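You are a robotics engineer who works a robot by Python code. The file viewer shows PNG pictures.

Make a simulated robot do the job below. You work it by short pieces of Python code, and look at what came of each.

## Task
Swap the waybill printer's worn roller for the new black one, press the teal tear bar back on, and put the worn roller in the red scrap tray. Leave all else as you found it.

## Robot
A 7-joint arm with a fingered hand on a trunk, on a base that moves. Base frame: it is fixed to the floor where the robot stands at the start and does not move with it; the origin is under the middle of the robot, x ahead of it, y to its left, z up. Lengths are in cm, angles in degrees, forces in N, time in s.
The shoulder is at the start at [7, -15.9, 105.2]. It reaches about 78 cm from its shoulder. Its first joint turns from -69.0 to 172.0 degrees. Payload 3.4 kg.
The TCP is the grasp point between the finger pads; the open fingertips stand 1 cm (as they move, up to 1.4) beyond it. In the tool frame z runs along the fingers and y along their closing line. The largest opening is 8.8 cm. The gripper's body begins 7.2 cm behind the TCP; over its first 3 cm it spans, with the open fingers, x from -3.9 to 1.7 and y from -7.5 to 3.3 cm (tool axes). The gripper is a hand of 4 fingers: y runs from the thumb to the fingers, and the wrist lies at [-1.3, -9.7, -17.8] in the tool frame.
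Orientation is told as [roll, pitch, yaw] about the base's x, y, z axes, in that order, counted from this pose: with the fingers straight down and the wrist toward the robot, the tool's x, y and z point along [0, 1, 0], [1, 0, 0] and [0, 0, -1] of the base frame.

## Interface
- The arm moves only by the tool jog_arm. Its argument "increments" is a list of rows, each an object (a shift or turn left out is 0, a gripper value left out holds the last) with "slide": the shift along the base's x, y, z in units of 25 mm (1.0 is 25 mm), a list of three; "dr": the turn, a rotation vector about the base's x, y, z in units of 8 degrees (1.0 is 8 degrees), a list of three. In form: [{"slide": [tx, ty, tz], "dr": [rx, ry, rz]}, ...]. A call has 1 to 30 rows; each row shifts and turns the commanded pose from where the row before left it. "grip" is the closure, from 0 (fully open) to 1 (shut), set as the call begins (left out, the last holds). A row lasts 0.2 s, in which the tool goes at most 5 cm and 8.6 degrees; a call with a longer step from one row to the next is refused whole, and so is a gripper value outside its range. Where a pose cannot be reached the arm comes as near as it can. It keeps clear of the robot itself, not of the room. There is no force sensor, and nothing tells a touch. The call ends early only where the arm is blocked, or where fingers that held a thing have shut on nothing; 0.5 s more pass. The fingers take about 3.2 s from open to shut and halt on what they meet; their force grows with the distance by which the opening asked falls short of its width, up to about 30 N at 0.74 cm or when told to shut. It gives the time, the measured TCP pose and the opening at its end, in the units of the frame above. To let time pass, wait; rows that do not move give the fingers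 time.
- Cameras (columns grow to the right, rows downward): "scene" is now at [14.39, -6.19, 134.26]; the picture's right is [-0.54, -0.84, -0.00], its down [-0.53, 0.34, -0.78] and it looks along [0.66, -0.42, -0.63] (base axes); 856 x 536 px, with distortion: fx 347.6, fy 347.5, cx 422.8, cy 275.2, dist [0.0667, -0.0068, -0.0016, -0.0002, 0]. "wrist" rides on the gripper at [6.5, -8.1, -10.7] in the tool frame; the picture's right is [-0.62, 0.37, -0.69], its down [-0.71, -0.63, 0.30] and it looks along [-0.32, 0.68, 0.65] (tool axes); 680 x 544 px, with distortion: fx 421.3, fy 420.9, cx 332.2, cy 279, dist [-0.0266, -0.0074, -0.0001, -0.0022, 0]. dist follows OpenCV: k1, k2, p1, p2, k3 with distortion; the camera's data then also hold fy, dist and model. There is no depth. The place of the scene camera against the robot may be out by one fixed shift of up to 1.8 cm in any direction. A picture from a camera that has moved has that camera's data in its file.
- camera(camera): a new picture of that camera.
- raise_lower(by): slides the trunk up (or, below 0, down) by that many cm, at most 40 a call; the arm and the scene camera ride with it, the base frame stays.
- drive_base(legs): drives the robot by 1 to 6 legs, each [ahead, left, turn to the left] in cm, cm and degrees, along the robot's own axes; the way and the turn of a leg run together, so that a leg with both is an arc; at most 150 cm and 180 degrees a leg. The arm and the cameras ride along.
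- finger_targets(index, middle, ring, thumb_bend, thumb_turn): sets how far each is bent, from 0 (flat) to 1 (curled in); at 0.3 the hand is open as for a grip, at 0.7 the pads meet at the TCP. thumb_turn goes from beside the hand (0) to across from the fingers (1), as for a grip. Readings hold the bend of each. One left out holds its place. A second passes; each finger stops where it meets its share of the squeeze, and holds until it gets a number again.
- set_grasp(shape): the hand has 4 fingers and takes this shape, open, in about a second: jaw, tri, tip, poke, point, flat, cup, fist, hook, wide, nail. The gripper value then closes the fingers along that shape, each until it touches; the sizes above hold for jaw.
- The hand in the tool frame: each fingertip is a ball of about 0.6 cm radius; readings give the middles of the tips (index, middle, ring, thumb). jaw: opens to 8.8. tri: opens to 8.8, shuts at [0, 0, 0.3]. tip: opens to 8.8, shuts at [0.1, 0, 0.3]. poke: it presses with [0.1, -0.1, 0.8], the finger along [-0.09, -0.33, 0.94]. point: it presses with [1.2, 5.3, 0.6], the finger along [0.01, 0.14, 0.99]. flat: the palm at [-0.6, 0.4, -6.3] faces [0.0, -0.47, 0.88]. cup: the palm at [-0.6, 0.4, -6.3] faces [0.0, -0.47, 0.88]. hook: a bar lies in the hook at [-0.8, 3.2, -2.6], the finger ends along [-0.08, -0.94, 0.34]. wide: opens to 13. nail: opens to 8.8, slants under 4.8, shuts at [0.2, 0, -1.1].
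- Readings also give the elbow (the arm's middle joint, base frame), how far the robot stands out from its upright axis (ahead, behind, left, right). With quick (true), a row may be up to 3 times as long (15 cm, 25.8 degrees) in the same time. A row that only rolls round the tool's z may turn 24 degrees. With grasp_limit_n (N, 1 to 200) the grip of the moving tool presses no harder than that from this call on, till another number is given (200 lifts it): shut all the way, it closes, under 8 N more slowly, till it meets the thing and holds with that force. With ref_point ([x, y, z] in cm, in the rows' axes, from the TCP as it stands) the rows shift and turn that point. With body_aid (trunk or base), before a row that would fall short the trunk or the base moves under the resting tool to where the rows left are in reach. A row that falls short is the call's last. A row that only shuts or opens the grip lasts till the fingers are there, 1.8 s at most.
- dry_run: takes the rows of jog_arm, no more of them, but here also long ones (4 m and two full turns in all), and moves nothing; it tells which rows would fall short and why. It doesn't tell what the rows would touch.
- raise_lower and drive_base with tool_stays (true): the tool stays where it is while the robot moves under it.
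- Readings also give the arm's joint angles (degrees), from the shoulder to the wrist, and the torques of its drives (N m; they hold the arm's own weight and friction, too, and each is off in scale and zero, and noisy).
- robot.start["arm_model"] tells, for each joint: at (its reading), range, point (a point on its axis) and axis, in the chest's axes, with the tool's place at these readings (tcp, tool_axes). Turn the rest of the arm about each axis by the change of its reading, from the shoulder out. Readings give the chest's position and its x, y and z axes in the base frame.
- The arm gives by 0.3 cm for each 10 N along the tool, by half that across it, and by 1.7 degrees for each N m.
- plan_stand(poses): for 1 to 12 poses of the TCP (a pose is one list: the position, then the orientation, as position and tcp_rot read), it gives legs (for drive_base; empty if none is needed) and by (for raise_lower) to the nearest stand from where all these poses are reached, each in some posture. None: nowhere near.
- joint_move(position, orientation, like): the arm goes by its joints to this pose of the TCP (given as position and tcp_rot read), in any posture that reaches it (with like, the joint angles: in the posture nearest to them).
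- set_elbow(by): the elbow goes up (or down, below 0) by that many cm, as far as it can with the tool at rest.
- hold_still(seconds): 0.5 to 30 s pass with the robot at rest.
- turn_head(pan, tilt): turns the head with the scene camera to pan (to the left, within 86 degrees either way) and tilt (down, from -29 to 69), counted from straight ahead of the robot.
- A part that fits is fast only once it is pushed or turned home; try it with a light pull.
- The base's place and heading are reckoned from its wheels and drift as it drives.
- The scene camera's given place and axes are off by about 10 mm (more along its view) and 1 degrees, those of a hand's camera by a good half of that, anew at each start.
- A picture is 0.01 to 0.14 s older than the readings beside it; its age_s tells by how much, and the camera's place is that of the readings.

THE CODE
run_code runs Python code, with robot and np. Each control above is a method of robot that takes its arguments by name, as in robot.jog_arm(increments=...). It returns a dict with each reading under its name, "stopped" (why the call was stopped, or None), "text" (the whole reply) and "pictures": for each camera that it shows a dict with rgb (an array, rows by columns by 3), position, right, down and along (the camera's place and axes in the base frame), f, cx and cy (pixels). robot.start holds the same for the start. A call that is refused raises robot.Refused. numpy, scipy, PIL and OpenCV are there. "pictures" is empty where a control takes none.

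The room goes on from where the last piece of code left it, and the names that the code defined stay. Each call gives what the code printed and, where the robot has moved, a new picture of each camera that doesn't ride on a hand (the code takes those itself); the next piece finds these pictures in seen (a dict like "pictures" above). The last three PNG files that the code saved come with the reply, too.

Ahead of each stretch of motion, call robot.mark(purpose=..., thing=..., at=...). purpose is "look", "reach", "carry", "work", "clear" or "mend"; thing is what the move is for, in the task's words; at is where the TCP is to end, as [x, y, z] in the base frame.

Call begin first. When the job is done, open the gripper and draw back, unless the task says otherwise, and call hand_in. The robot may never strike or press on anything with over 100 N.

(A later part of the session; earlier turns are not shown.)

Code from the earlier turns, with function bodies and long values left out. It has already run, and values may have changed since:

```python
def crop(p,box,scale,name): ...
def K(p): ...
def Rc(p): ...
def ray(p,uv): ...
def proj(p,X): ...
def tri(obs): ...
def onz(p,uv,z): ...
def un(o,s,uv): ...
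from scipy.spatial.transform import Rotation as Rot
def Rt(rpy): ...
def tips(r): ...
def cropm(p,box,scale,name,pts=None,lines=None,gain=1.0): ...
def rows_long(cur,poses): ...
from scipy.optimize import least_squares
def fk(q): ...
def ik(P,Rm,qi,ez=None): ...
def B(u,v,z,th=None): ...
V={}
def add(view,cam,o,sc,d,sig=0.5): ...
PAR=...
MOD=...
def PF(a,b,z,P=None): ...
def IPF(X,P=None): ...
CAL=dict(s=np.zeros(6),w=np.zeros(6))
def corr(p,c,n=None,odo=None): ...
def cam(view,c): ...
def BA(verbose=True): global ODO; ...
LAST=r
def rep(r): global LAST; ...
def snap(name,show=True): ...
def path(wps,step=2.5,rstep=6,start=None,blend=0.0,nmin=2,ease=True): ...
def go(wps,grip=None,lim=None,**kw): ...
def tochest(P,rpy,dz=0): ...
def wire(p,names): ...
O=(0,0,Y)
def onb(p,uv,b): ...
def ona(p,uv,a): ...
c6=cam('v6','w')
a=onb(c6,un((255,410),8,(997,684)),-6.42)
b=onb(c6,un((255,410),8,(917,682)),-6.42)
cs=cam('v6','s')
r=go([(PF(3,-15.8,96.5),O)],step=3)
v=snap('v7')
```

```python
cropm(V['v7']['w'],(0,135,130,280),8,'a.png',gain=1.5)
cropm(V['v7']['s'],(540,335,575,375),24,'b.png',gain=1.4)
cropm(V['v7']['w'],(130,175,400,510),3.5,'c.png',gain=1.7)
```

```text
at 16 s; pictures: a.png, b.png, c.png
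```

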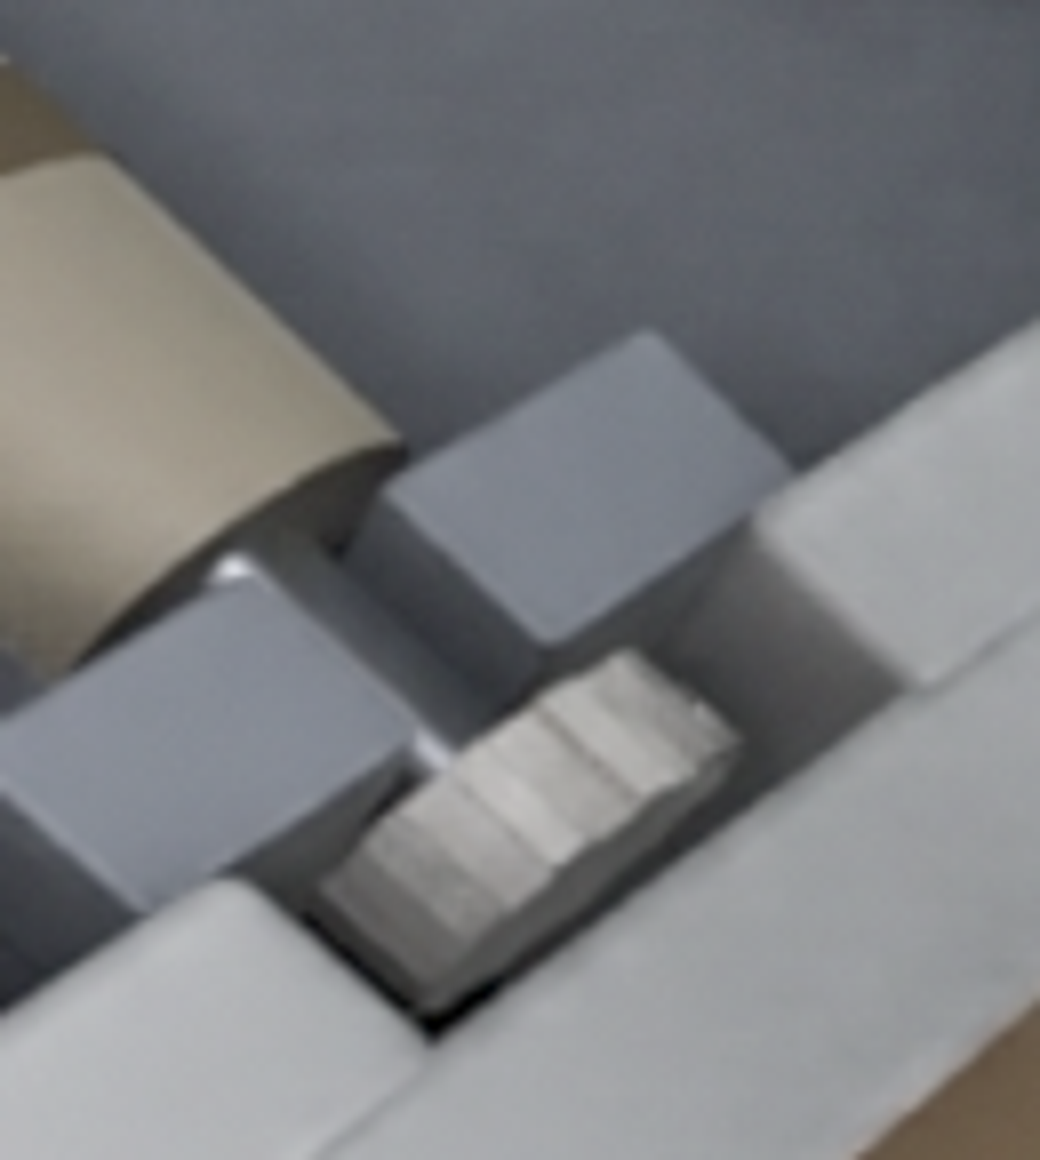

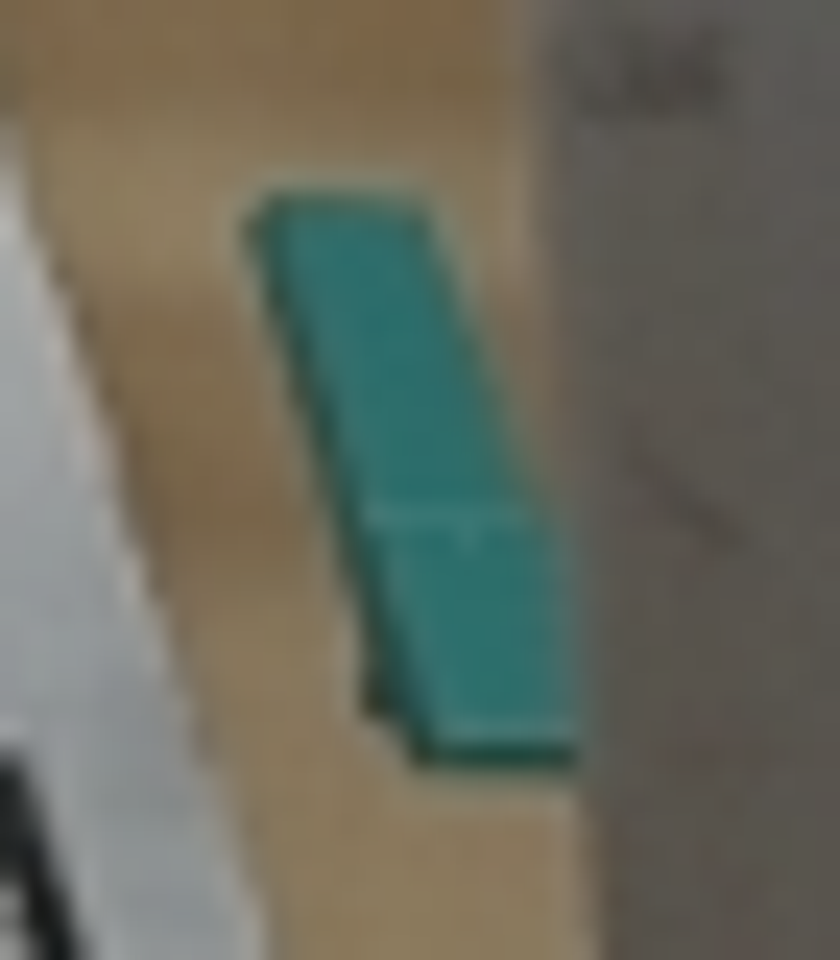

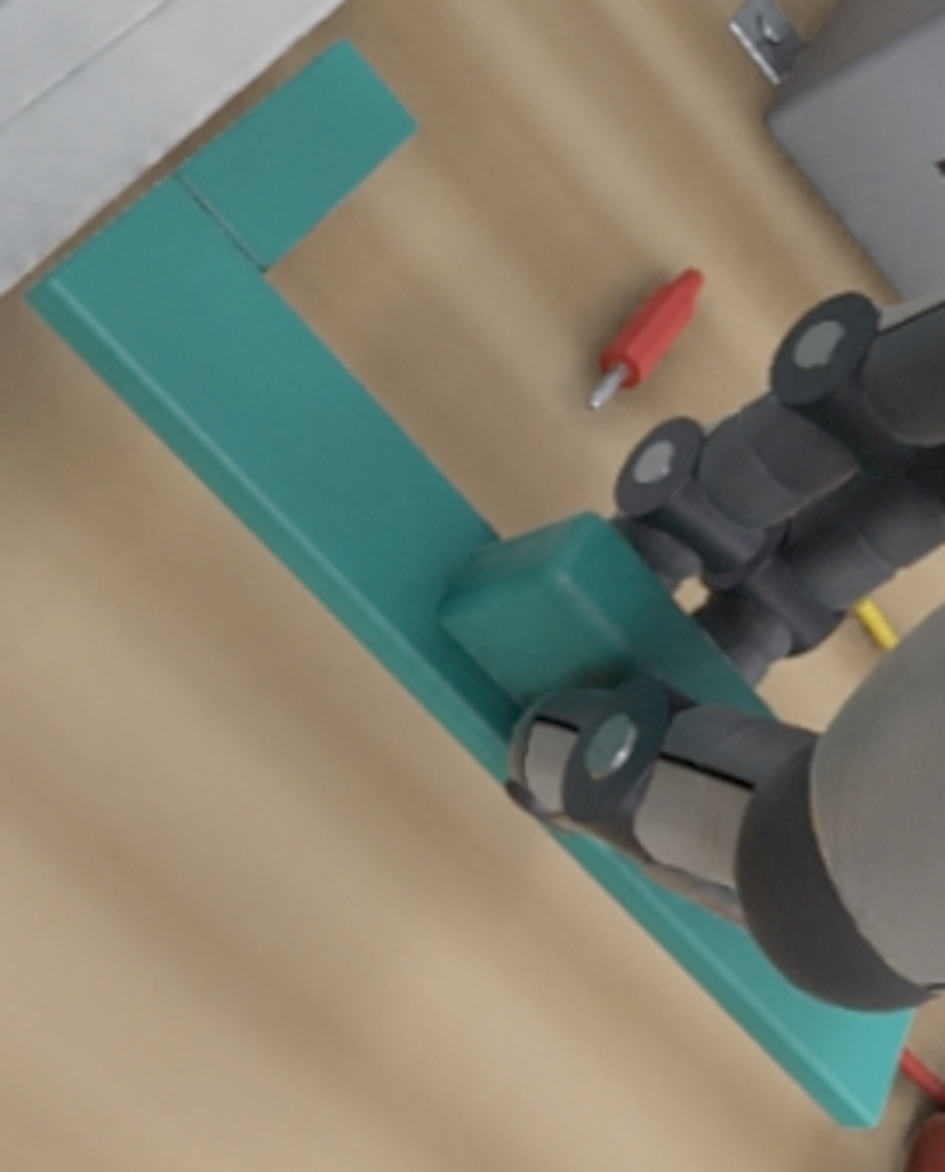

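```python
PAR.update(ak3=2.95,ak4=3.6,ak5=5.0)
for i in (3,4,5):
    MOD.update({f'kL{i}i':f'ak{i},bk0,zk',f'kL{i}o':f'ak{i},bk1,zk',f'kR{i}i':f'ak{i},-bk0,zk',f'kR{i}o':f'ak{i},-bk1,zk'})
add('v7','w',(0,135),8,dict(kR5i=(648,326),kR4i=(384,493),kR4o=(545,650),kR3i=(249,572),kR3o=(419,731),pkFR=(433,1049),pkBR=(918,692)))
add('v7','w',(0,0),2,dict(BRo=(581,240)),1)
add('v7','s',(435,300),6,dict(FLo=(90,567),FRo=(740,577),FLi=(175,567),FRi=(653,576),pkFR=(662,479),pkBR=(635,396),BLo=(65,74),BRo=(578,80)),0.7)
BA(False); print({k:round(float(x),2) for k,x in PAR.items()},CAL)
def barpts():
    X={k:np.array(eval(e,{},PAR),float)-[0,0,PAR['zb']] for k,e in MOD.items() if k[:3] in('bar','tab')}
    X['barML']=np.array([PAR['a1'],PAR['bb'],0]);X['barMR']=np.array([PAR['a1'],-PAR['bb'],0]);X['barFLd']=np.array([0,PAR['bb'],-.57]);X['barFRd']=np.array([0,-PAR['bb'],-.57]);X['tabFLd']=np.array([PAR['at0'],PAR['bt'],0.05])
    return X
def RP(): return Rot.from_euler('z',PAR['yaw'],degrees=True).as_matrix()
def fitbar(obs,init,prior=None):
    X=barpts()
    def f(x):
        R=RP()@Rot.from_euler('xyz',x[3:],degrees=True).as_matrix(); t=PF(*x[:3]); res=[]
        for p,o,sc,d in obs:
            for k,uv in d.items(): res+=list((proj(p,R@X[k]+t)[0]-un(o,sc,uv[:2]))/(0.5*(uv[2] if len(uv)>2 else 1)))
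        return np.array(res)
    r=least_squares(f,init,loss='soft_l1',f_scale=2); sd=np.sqrt(np.diag(np.linalg.inv(r.jac.T@r.jac)))
    print('bar pose',r.x,'sd',sd,'res',np.round(r.fun,1)); x=r.x
    return PF(*x[:3]),RP()@Rot.from_euler('xyz',x[3:],degrees=True).as_matrix()
# tool pose as implied by the wrist camera data
Ts=[(Rt(V[k]['r']['tcp_rot']).T@(V[k]['w']['position']-np.array(V[k]['r']['position'])),Rt(V[k]['r']['tcp_rot']).T@Rc(V[k]['w'])) for k in V]
for t,R in Ts: print(t,Rot.from_matrix(R).as_rotvec(degrees=True))
c7=cam('v7','w')
tb,Rb=fitbar([(c7,(130,175),3.5,dict(barFL=(54,276),barFLd=(24,297),barML=(177,175),barBL=(345,37),barBLi=(420,124),barMLi=(266,272),barFR=(876,1128),barFRd=(839,1126),tabFL=(558,567,2),tabBL=(595,510,2),tabFLd=(438,615,2))),
 (cam('v7','s'),(540,335),24,dict(barBL=(275,192),barBLi=(425,196),barFL=(435,735)))],[2,-16,95,0,0,0])
Rr=Rt(LAST['tcp_rot']); print('in hand',Rr.T@(tb-LAST['position']))
print('lug',onb(cam('v7','s'),un((540,335),24,(362,715)),IPF(tb)[1]+6.4)-IPF(tb),ona(cam('v7','s'),un((540,335),24,(362,715)),IPF(tb)[0]+.9)-IPF(tb))
print('plug',IPF(onz(c7,(299,291),85.5)),'gray',IPF(onz(c7,(262,527),85.4)))
```

```text
{'px': 56.54, 'py': -37.59, 'yaw': -23.12, 'af': -1.18, 'ab': 17.85, 'bo': 8.93, 'bi': 6.59, 'zt': 92.04, 'z0': 85.14, 'bb': 6.44, 'zb': 92.47, 'a1': 1.82, 'a2': 4.74, 'bb2': 5.2, 'at0': 0.43, 'at1': 1.3, 'bt': 1.73, 'ztab': 94.48, 'ag0': 1.85, 'ag1': 4.68, 'bg': 7.61, 'ak0': -0.2, 'ak1': 0.82, 'ak2': 1.53, 'bk0': 5.62, 'bk1': 6.53, 'zk': 91.89, 'ak3': 2.92, 'ak4': 3.61, 'ak5': 5.14} {'s': array([ 0.01,  0.49,  0.6 , -1.12,  0.08, -0.17]), 'w': array([ 0.17, -0.53,  0.34, -0.06,  0.13, -0.24])}
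[  6.44  -8.25 -10.81] [-45.07  43.69 128.35]
[  6.4   -8.33 -10.93] [-45.11  43.73 128.4 ]
[  6.39  -8.31 -10.94] [-45.08  43.64 128.42]
[  6.47  -8.31 -10.9 ] [-44.89  43.7  128.42]
[  6.42  -8.21 -10.8 ] [-44.99  43.58 128.57]
[  6.54  -8.24 -10.73] [-45.02  43.85 128.52]
[  6.6   -8.36 -10.62] [-45.1   43.94 128.4 ]
[  6.61  -8.05 -10.79] [-45.07  43.73 128.47]
bar pose [  2.37 -15.64  95.25   0.84   1.46  -2.  ] sd [0.02 0.01 0.03 0.24 0.38 0.15] res [-2.8  0.6 -1.   1.2  1.4 -1.7  0.7  0.6  0.1  1.7  1.2 -1.1  0.2 -0.6 -0.3  0.1  0.5  0.6  1.6 -1.4 -1.9 -0.7 -1.   0.3  0.6  0.7 -0.3 -1.1]
in hand [ 0.27 -0.58  1.44]
lug [ 1.1   6.4  -1.05] [ 0.9   6.52 -0.78]
plug [ 14.94 -18.23  85.5 ] gray [  1.17 -24.15  85.4 ]
at 16 s; pictures: none, as the robot has not moved
```

```python
Y=PAR['yaw']; O=(0,0,Y)
SET=(PF(5.5,-18.7,87.8),(-0.7,8.5,Y+1))
wps=[(PF(4.8,-18.5,92.5),(-0.5,6,Y+1)),SET]
print(robot.dry_run(increments=path(wps,step=1.6,blend=2))['text'])
robot.mark(purpose='carry',thing='teal tear bar',at=SET[0].tolist())
r=go(wps,step=1.6,blend=2); print(r['fingertips'])
v=snap('v8',False)
cropm(V['v8']['w'],(130,175,400,510),3.5,'c.png',gain=1.7)
cropm(V['v8']['w'],(0,0,680,544),2,'w.png',gain=1.4)
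```

```text
every row is in reach
fingertips at the last pose, as now bent (base frame): [[55.2, -56.4, 87.5], [54.5, -57.7, 87.6], [53.8, -58.8, 93.5], [53.5, -56.4, 87.9]]
stopped None | pos [54.22, -56.87, 87.92] PF [  5.43 -18.64  87.92] rot [-0.7, 8.3, -22.3] w 0.26 bend [0.69, 0.69, 1.0, 0.68, 1.0]
  q [126.7, 30.1, -57.4, 103.5, 102.9, -39.2, -112.0] tq [7.3, -5.21, -2.68, -2.63, 0.05, -0.09, 0.05] elbow [47.12, -35.54, 128.93] chest [15.77, -8.73, 116.54]
  err [-0.04  0.08  0.12] [ 0.   -0.2  -0.18] rows 9
[[0.87, 0.78, 0.34], [-0.67, 0.68, 0.34], [-2.09, -0.33, -5.54], [0.11, -0.87, 0.19]]
at 18 s; pictures: scene, c.png, w.png
```

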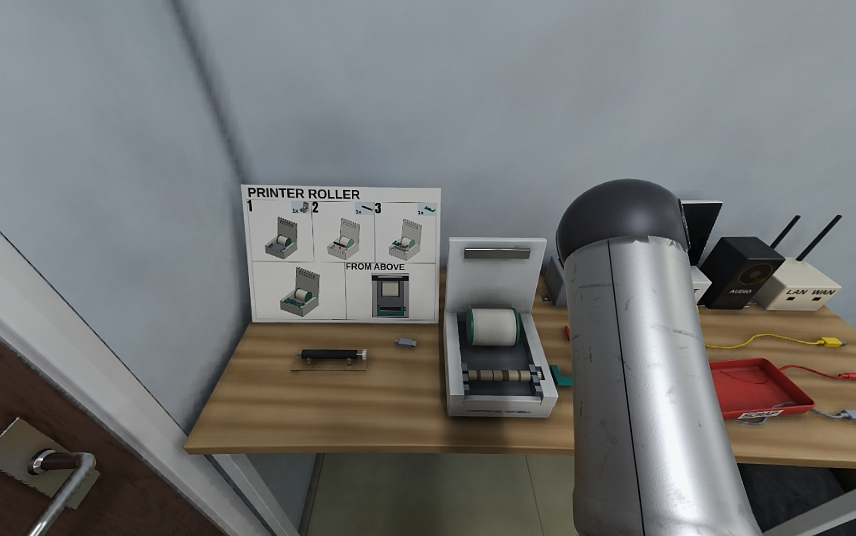

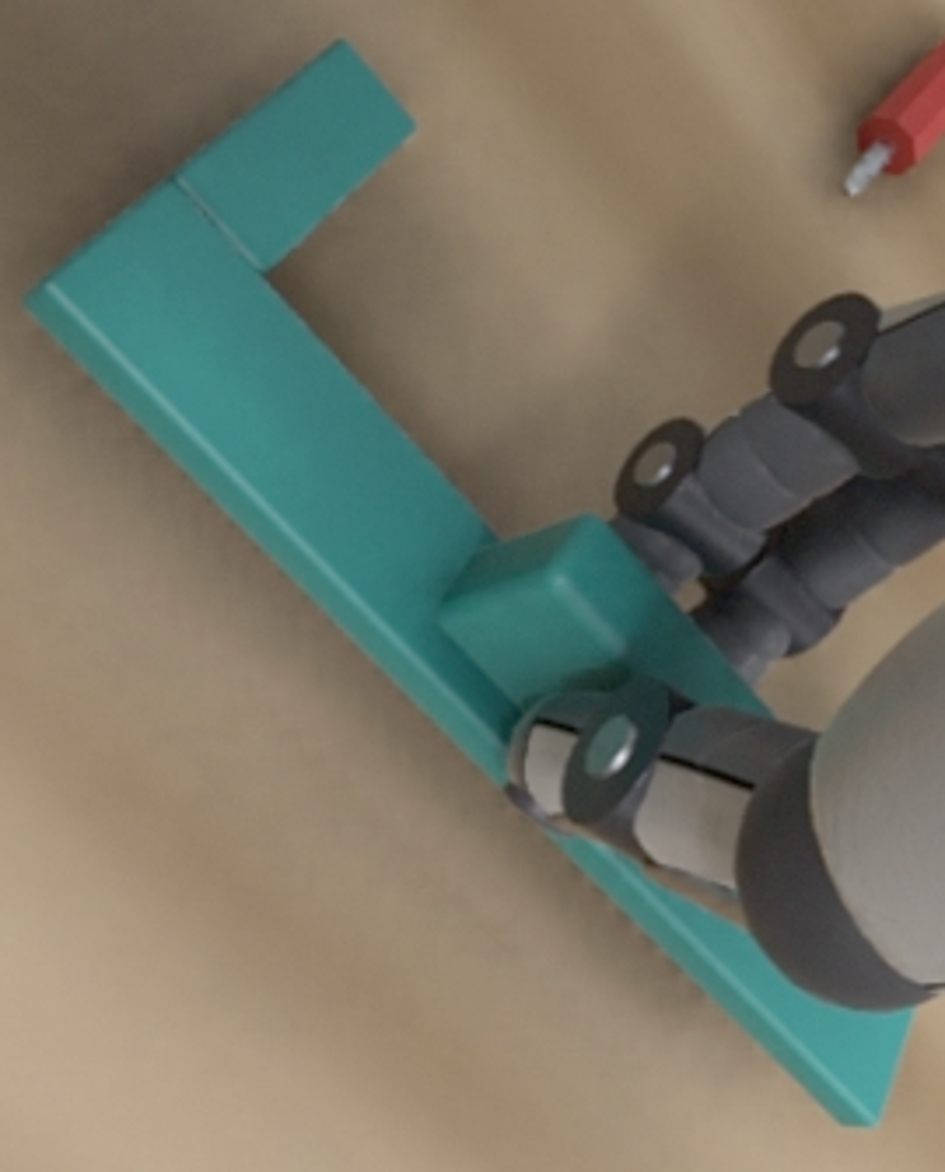

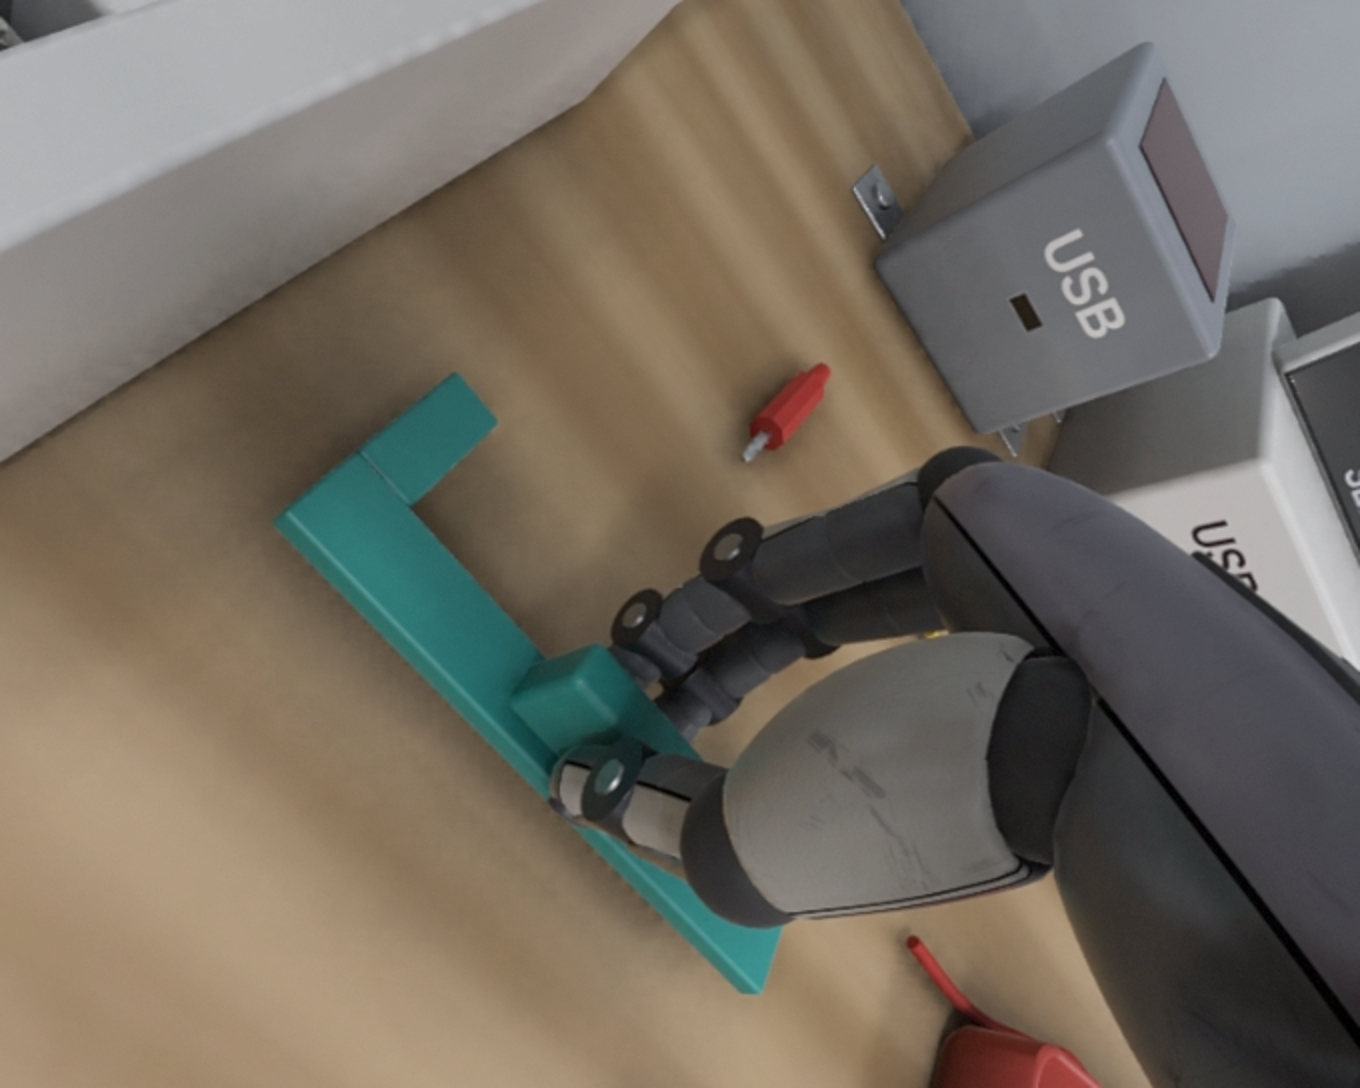

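```python
robot.mark(purpose='clear',thing='teal tear bar',at=SET[0].tolist())
r=robot.jog_arm(increments=[{}],grip=0.62); rep(r); print(r['fingertips'])
v=snap('v9',False)
cropm(V['v9']['w'],(130,175,400,510),3.5,'c.png',gain=1.7)
```

```text
stopped None | pos [54.25, -56.9, 87.88] PF [  5.47 -18.66  87.88] rot [-0.7, 8.3, -22.3] w 3.34 bend [0.55, 0.55, 0.95, 0.54, 1.0]
  q [126.6, 30.3, -57.3, 103.2, 102.9, -39.2, -112.0] tq [7.12, -5.88, -2.65, -2.7, 0.01, -0.06, 0.04] elbow [47.15, -35.67, 129.22] chest [15.76, -8.71, 116.54]
[[0.66, 2.17, 0.34], [-0.81, 2.28, 0.22], [-2.16, -0.6, -4.68], [0.0, -2.3, 0.15]]
at 19 s; pictures: scene, c.png
```

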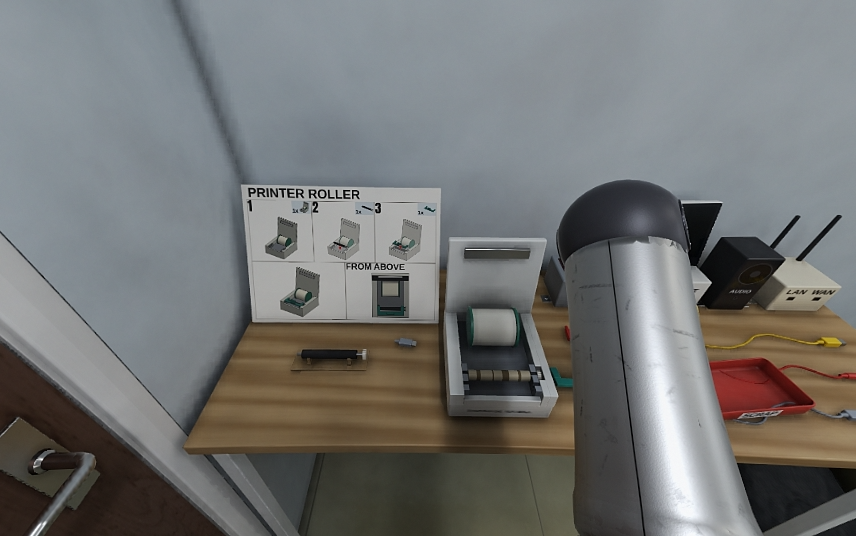

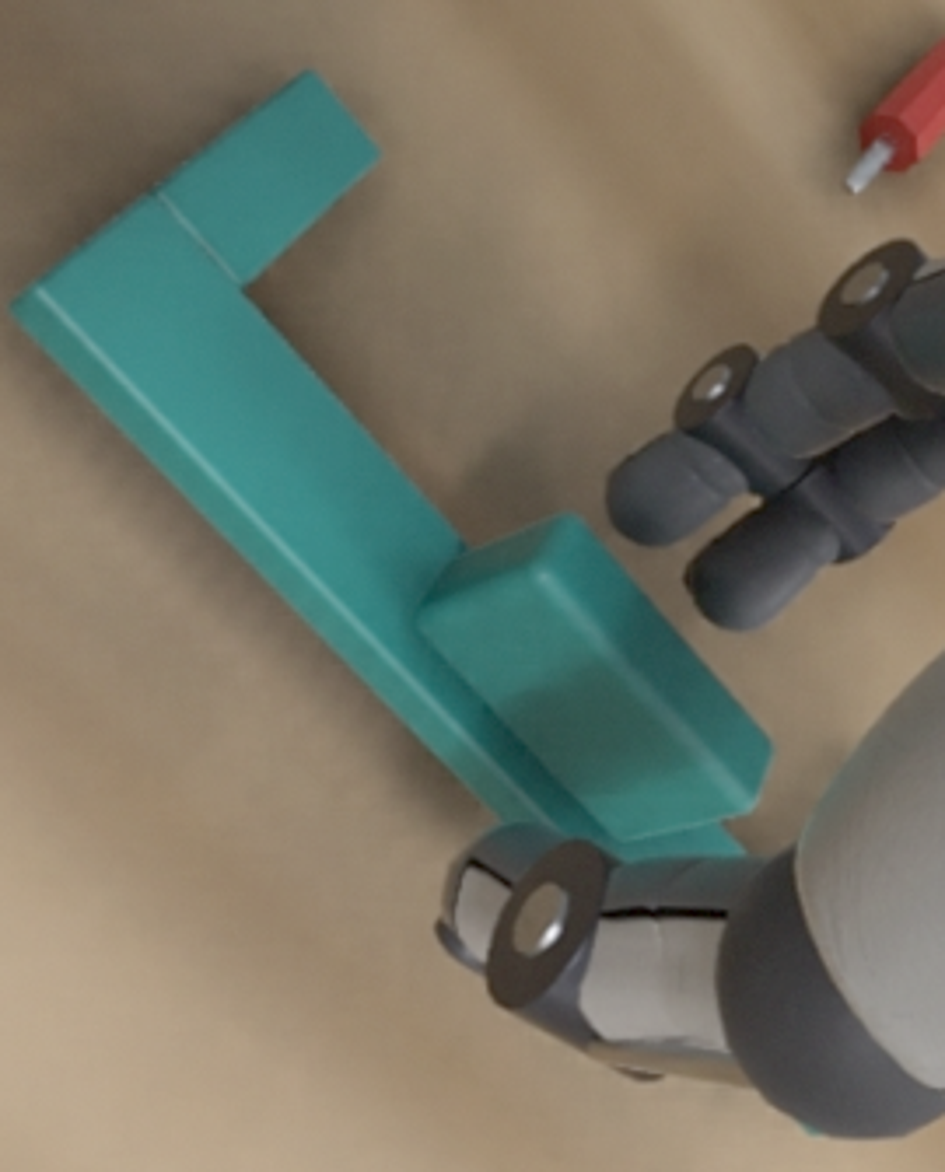

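```python
tb9,Rb9=fitbar([(cam('v9','w'),(130,175),3.5,dict(barFL=(36,285),barFLd=(9,309),barML=(158,192),barBL=(310,68),barBLi=(383,154),barMLi=(244,289),tabFL=(540,567,2),tabBL=(577,512,2),tabFR=(752,812,2),tabBR=(777,750,2),tabFLd=(415,621,2)))],[5,-18,86.5,0,10,0])
def fitcyl(obs,init,fix=None):
    def f(x):
        P=PF(x[0],x[5] if len(x)>5 else B0,x[1]); u=RP()@np.array([np.tan(np.radians(-x[2])),1,np.tan(np.radians(x[3]))]); res=[]
        for p,o,sc,pts,*rr in obs:
            for uv in pts:
                c,d=ray(p,un(o,sc,uv)); n=np.cross(d,u); n/=np.linalg.norm(n)
                res.append((abs(n@(P-c))-(rr[0] if rr else x[4]))/(np.linalg.norm(P-c)/p['f']*.5))
        for i,(m,sg) in (fix or {}).items(): res.append((x[i]-m)/sg)
        return np.array(res)
    r=least_squares(f,init); print('cyl a,z,yaw,roll,r',r.x,'sd',np.sqrt(np.diag(np.linalg.inv(r.jac.T@r.jac))),'res',r.fun.round(1)); return r.x
B0=0
x=fitcyl([(cam('v4','w'),(100,150),3,[(385,260),(437,318),(472,357),(575,468)]),(cam('v6','w'),(50,130),3,[(293,468),(363,540),(400,572),(497,665)]),
(cam('v7','w'),(0,135),8,[(98,152),(400,440)]),(cam('v1','w'),(0,155),4,[(320,255),(395,548),(458,785)]),(cam('v7','s'),(435,300),6,[(230,418),(540,421),(230,479),(540,485)]),(cam('v3','w'),(170,280),5,[(188,374),(388,565)]),(cam('v0','w'),(140,70),5,[(492,318),(638,630)])],[3.27,91,0,0,.8],{2:(0,.2),3:(0,.2),0:(3.265,.05)})
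```

```text
bar pose [  4.65 -18.41  86.41   0.99  15.3   -1.28] sd [0.03 0.01 0.04 0.41 0.37 0.23] res [ 0.7  0.8 -1.8  0.7  0.3 -1.2  1.   0.3 -0.2  0.9  0.1 -1.1  0.6  0.7  0.  -0.5  0.3 -0.3 -0.1 -1.2 -2.4  0.3]
cyl a,z,yaw,roll,r [ 3.29 91.02 -0.09  0.05  0.88] sd [0.03 0.05 0.14 0.18 0.01] res [ 1.2  0.2 -0.4 -0.9 -1.5  1.  -0.1  0.8  0.9  1.1  0.9 -0.2 -0.6  0.4  1.1 -0.6 -0.5 -2.  -0.1 -1.1 -0.7 -0.5  0.2  0.6]
at 19 s; pictures: none, as the robot has not moved
```

```python
GR=PF(3.3,-0.2,91.15)
wps=[(PF(5.8,-18.2,95.5),(0,5,Y)),(PF(3.3,-0.2,96.5),O),(GR,O)]
print(robot.dry_run(increments=path(wps,step=2.5,blend=3))['text'])
robot.mark(purpose='reach',thing='worn roller',at=GR.tolist())
r=go(wps,step=2.5,blend=3,grip=0.6); print(r['fingertips'])
v=snap('v10',False)
def ring(a,b,z,rad): return [PF(a+rad*np.cos(t),b,z+rad*np.sin(t)) for t in np.linspace(0,2*np.pi,40)]
KL=[[f'k{S}{i}i',f'k{S}{i}o',f'k{S}{i+1}o',f'k{S}{i+1}i',f'k{S}{i}i'] for S in 'LR' for i in (0,2,4)]
c=cam('v10','w')
cropm(v['w'],(50,130,450,544),3,'w.png',lines=wire(c,KL)+[proj(c,ring(3.28,5.4,91.02,.88))],pts=proj(c,tips(r)),gain=1.5)
```

```text
every row is in reach
fingertips at the last pose, as now bent (base frame): [[61.8, -39.2, 90.9], [61.3, -40.6, 91.0], [58.1, -40.6, 96.0], [57.3, -38.0, 91.1]]
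stopped None | pos [59.54, -39.03, 91.27] PF [ 3.32 -0.15 91.27] rot [-0.1, 0.0, -23.3] w 3.5 bend [0.54, 0.54, 0.95, 0.54, 1.0]
  q [126.4, -7.4, -44.6, 131.0, 139.4, -41.6, -117.1] tq [9.47, -1.24, -3.14, -1.65, 0.2, -0.29, -0.04] elbow [48.4, -17.25, 131.59] chest [15.84, -8.75, 116.57]
  err [0.04 0.04 0.12] [-0.1   0.   -0.18] rows 17
[[0.63, 2.23, 0.34], [-0.86, 2.36, 0.29], [-2.16, -0.6, -4.68], [0.0, -2.43, 0.23]]
at 23 s; pictures: scene, w.png
```

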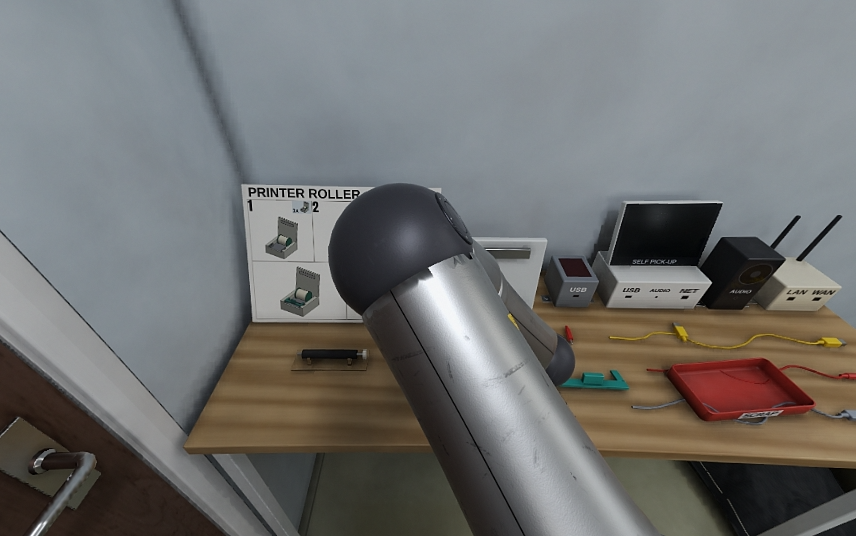

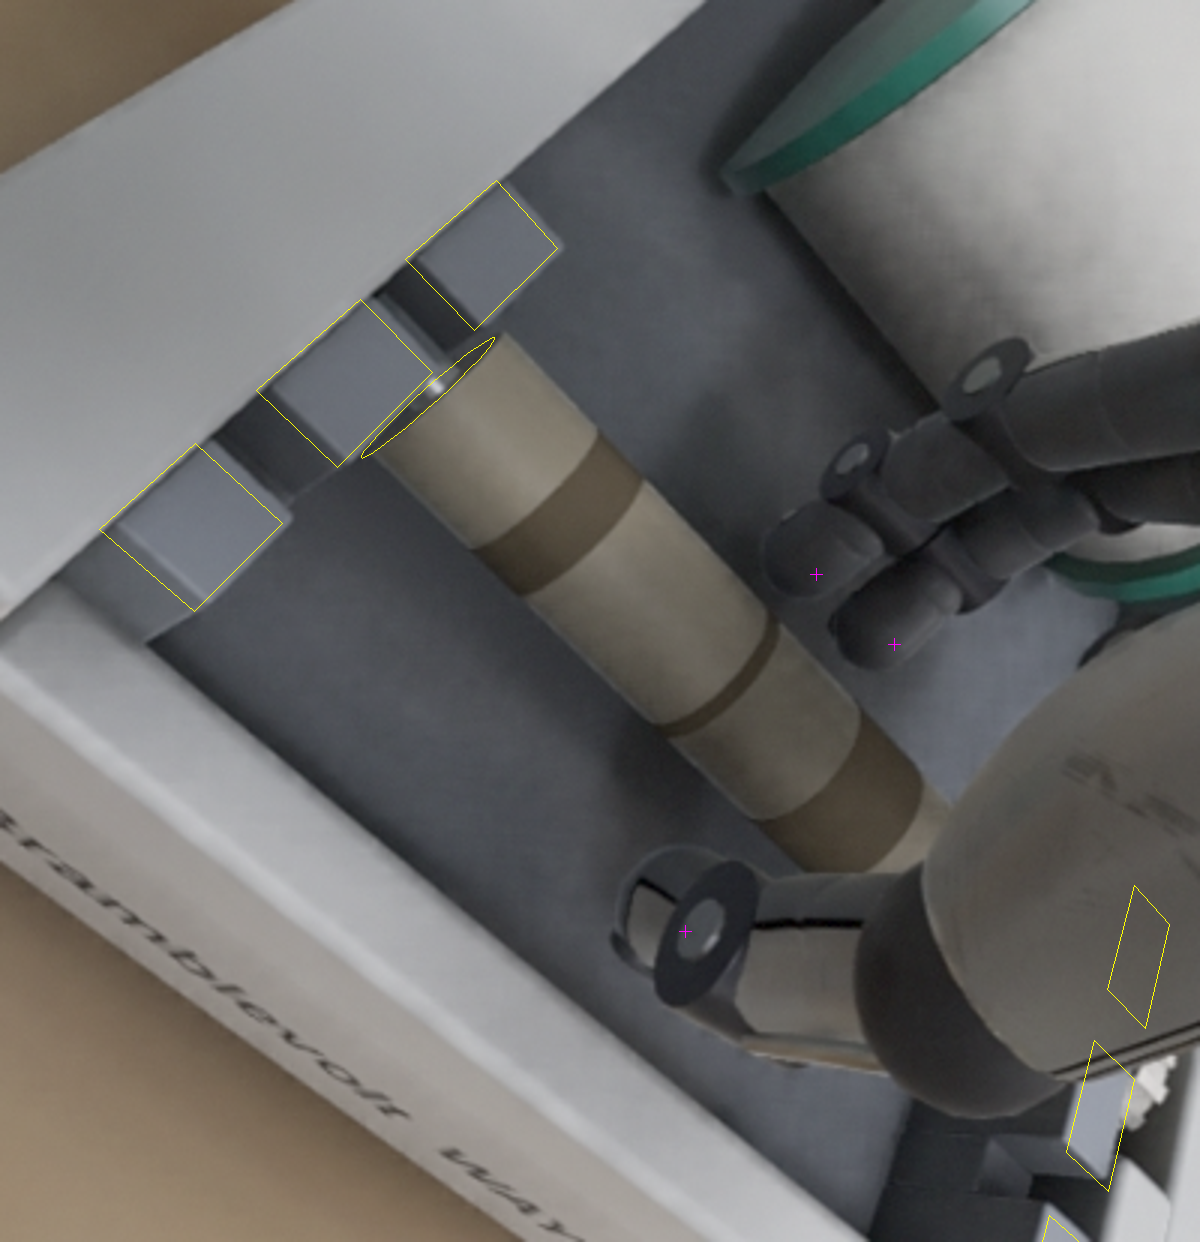

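```python
r=robot.jog_arm(increments=[{}],grip=1.0,grasp_limit_n=16); rep(r); print(r['fingertips'])
v=snap('v11',False); c=cam('v11','w')
cropm(v['w'],(50,130,450,544),3,'w.png',gain=1.5)
```

```text
stopped None | pos [59.55, -39.01, 91.26] PF [ 3.32 -0.12 91.26] rot [-0.1, 0.0, -23.4] w 0.85 bend [0.65, 0.67, 0.99, 0.62, 1.0]
  q [126.4, -7.5, -44.5, 130.9, 139.4, -41.4, -117.0] tq [10.2, -1.83, -3.08, -1.09, 0.03, -0.21, -0.02] elbow [48.4, -17.25, 131.59] chest [15.84, -8.75, 116.57]
[[0.99, 0.88, 0.35], [-0.61, 1.03, 0.35], [-2.11, -0.62, -5.22], [0.03, -1.33, 0.17]]
at 25 s; pictures: scene, w.png
```

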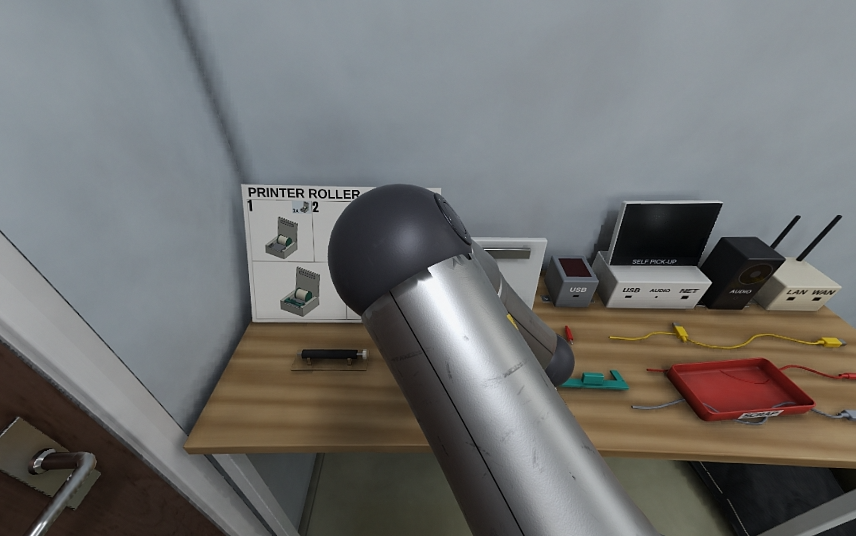

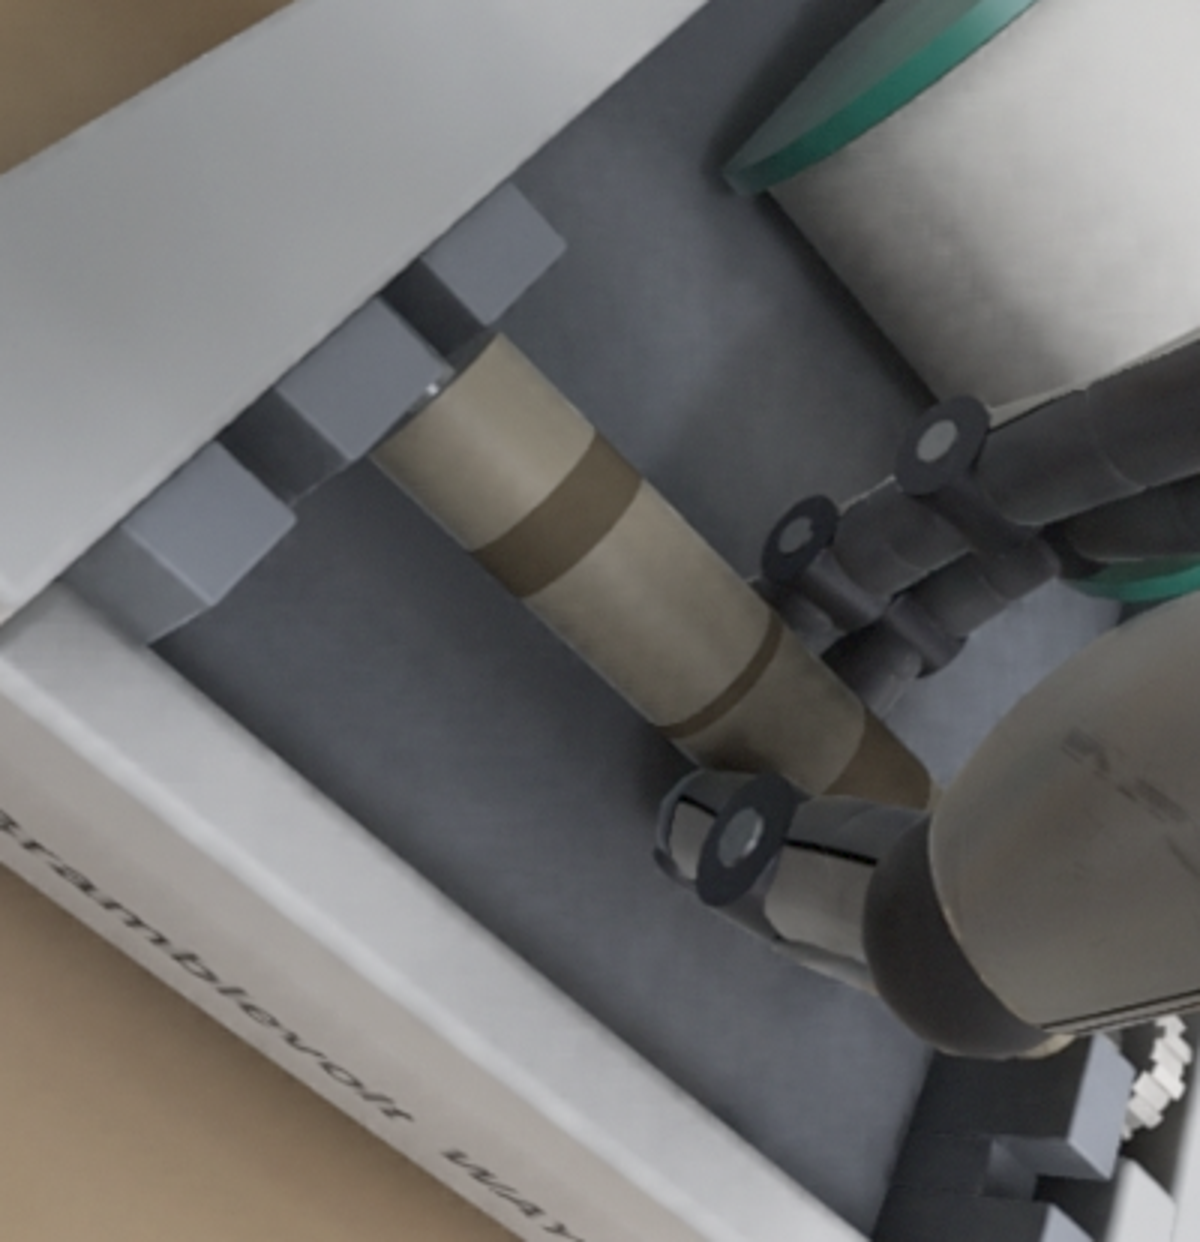

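```python
tgt=PF(3.3,-0.2,95.5)
robot.mark(purpose='work',thing='worn roller',at=tgt.tolist())
r=go([(tgt,O)],step=0.8); print(r['fingertips'])
v=snap('v12',False); c=cam('v12','w')
cropm(v['w'],(70,130,470,544),3,'w.png',gain=1.5)
cropm(V['v12']['s'],(650,340,830,440),7,'a.png',gain=1.3)
```

```text
stopped None | pos [59.56, -38.95, 95.68] PF [ 3.31 -0.07 95.68] rot [-0.1, 0.0, -23.3] w 0.82 bend [0.66, 0.67, 1.0, 0.63, 1.0]
  q [136.8, -8.4, -46.0, 132.8, 129.1, -35.6, -112.7] tq [9.79, -2.32, -2.99, -2.05, 0.07, -0.14, 0.06] elbow [45.24, -17.47, 136.21] chest [15.81, -8.73, 116.6]
  err [0.06 0.12 0.18] [-0.1   0.   -0.18] rows 8
[[0.72, 0.79, 0.44], [-0.61, 1.03, 0.35], [-2.08, -0.45, -5.61], [0.03, -1.33, 0.17]]
at 27 s; pictures: scene, w.png, a.png
```

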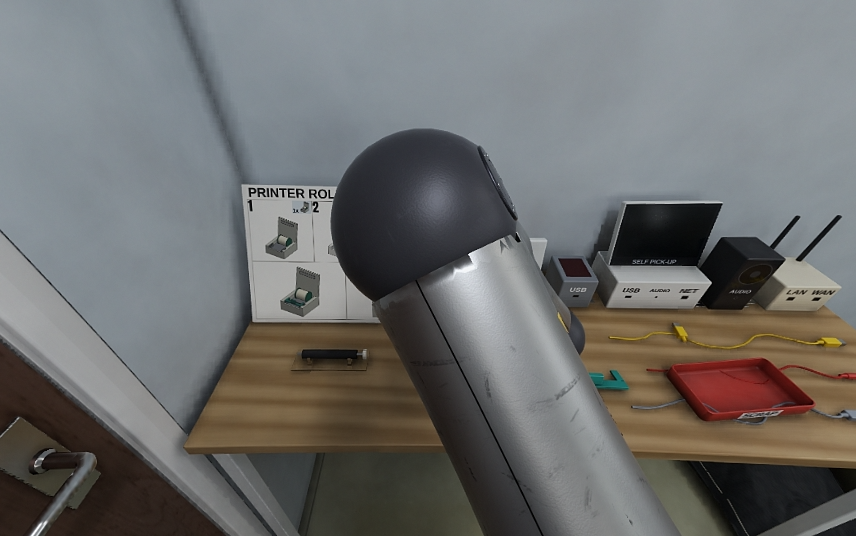

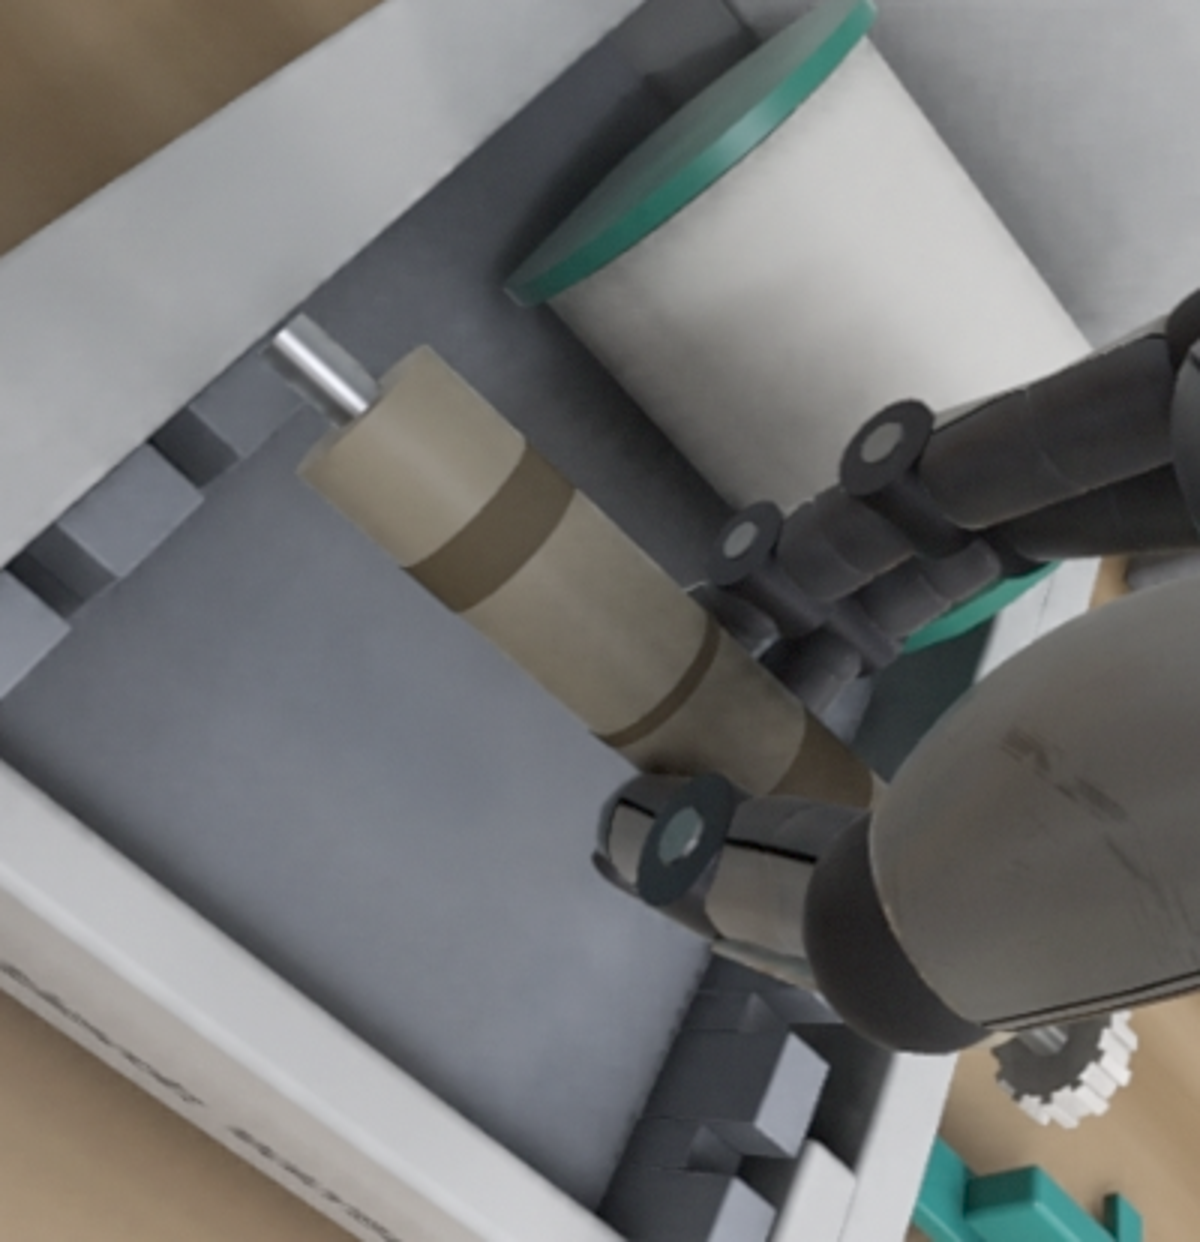

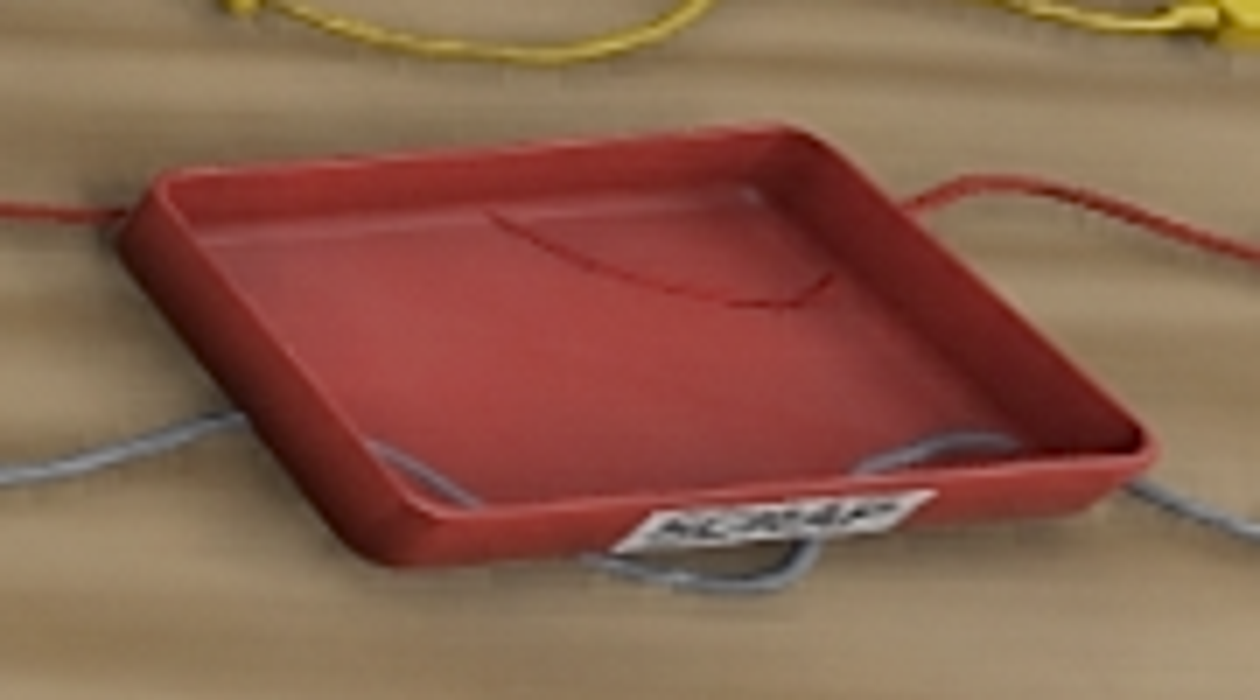

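```python
A=dict(BL=(155,176),BR=(795,122),FR=(1172,457),FL=(425,518)); Bq=dict(BL=(403,370),BR=(678,319),FR=(820,413),FL=(514,478))
TR={}
for k in A:
    X,e=tri([(cam('v12','s'),un((650,340),7,A[k])),(cam('v0','s'),un((480,150),4,Bq[k]))]); print(k,IPF(X),e); TR[k]=IPF(X)
X,e=tri([(cam('v12','s'),un((650,340),7,(162,180))),(cam('v7','w'),(423,495)),(cam('v8','w'),(525,523))]); print(IPF(X),e)
zr=X[2]
TR={k:IPF(onz(cam('v12','s'),un((650,340),7,A[k]),zr)) for k in A}; print(TR, np.mean(list(TR.values()),0))
d=TR['BL']+TR['FL']-TR['BR']-TR['FR']; print('len',np.linalg.norm(d)/2,'yaw',np.degrees(np.arctan2(-d[0],d[1])))
cropm(V['v12']['w'],(140,220,290,350),8,'a.png',gain=1.5)
cropm(V['v12']['w'],(380,450,470,520),12,'b.png',gain=1.3)
```

```text
BL [  8.66 -33.9   87.73] [0.09, 0.09]
BR [ 11.3  -52.22  87.38] [0.04, 0.04]
FR [  1.49 -53.42  87.49] [0.03, 0.03]
FL [ -0.68 -35.23  87.17] [0.16, 0.16]
[  8.56 -34.18  87.61] [0.06, 0.06, 0.1]
{'BL': array([  8.76, -34.11,  87.61]), 'BR': array([ 11.12, -51.91,  87.61]), 'FR': array([  1.41, -53.32,  87.61]), 'FL': array([ -0.92, -35.07,  87.61])} [  5.09 -43.6   87.61]
len 18.17394151679238 yaw 7.417438328271463
at 27 s; pictures: a.png, b.png
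```

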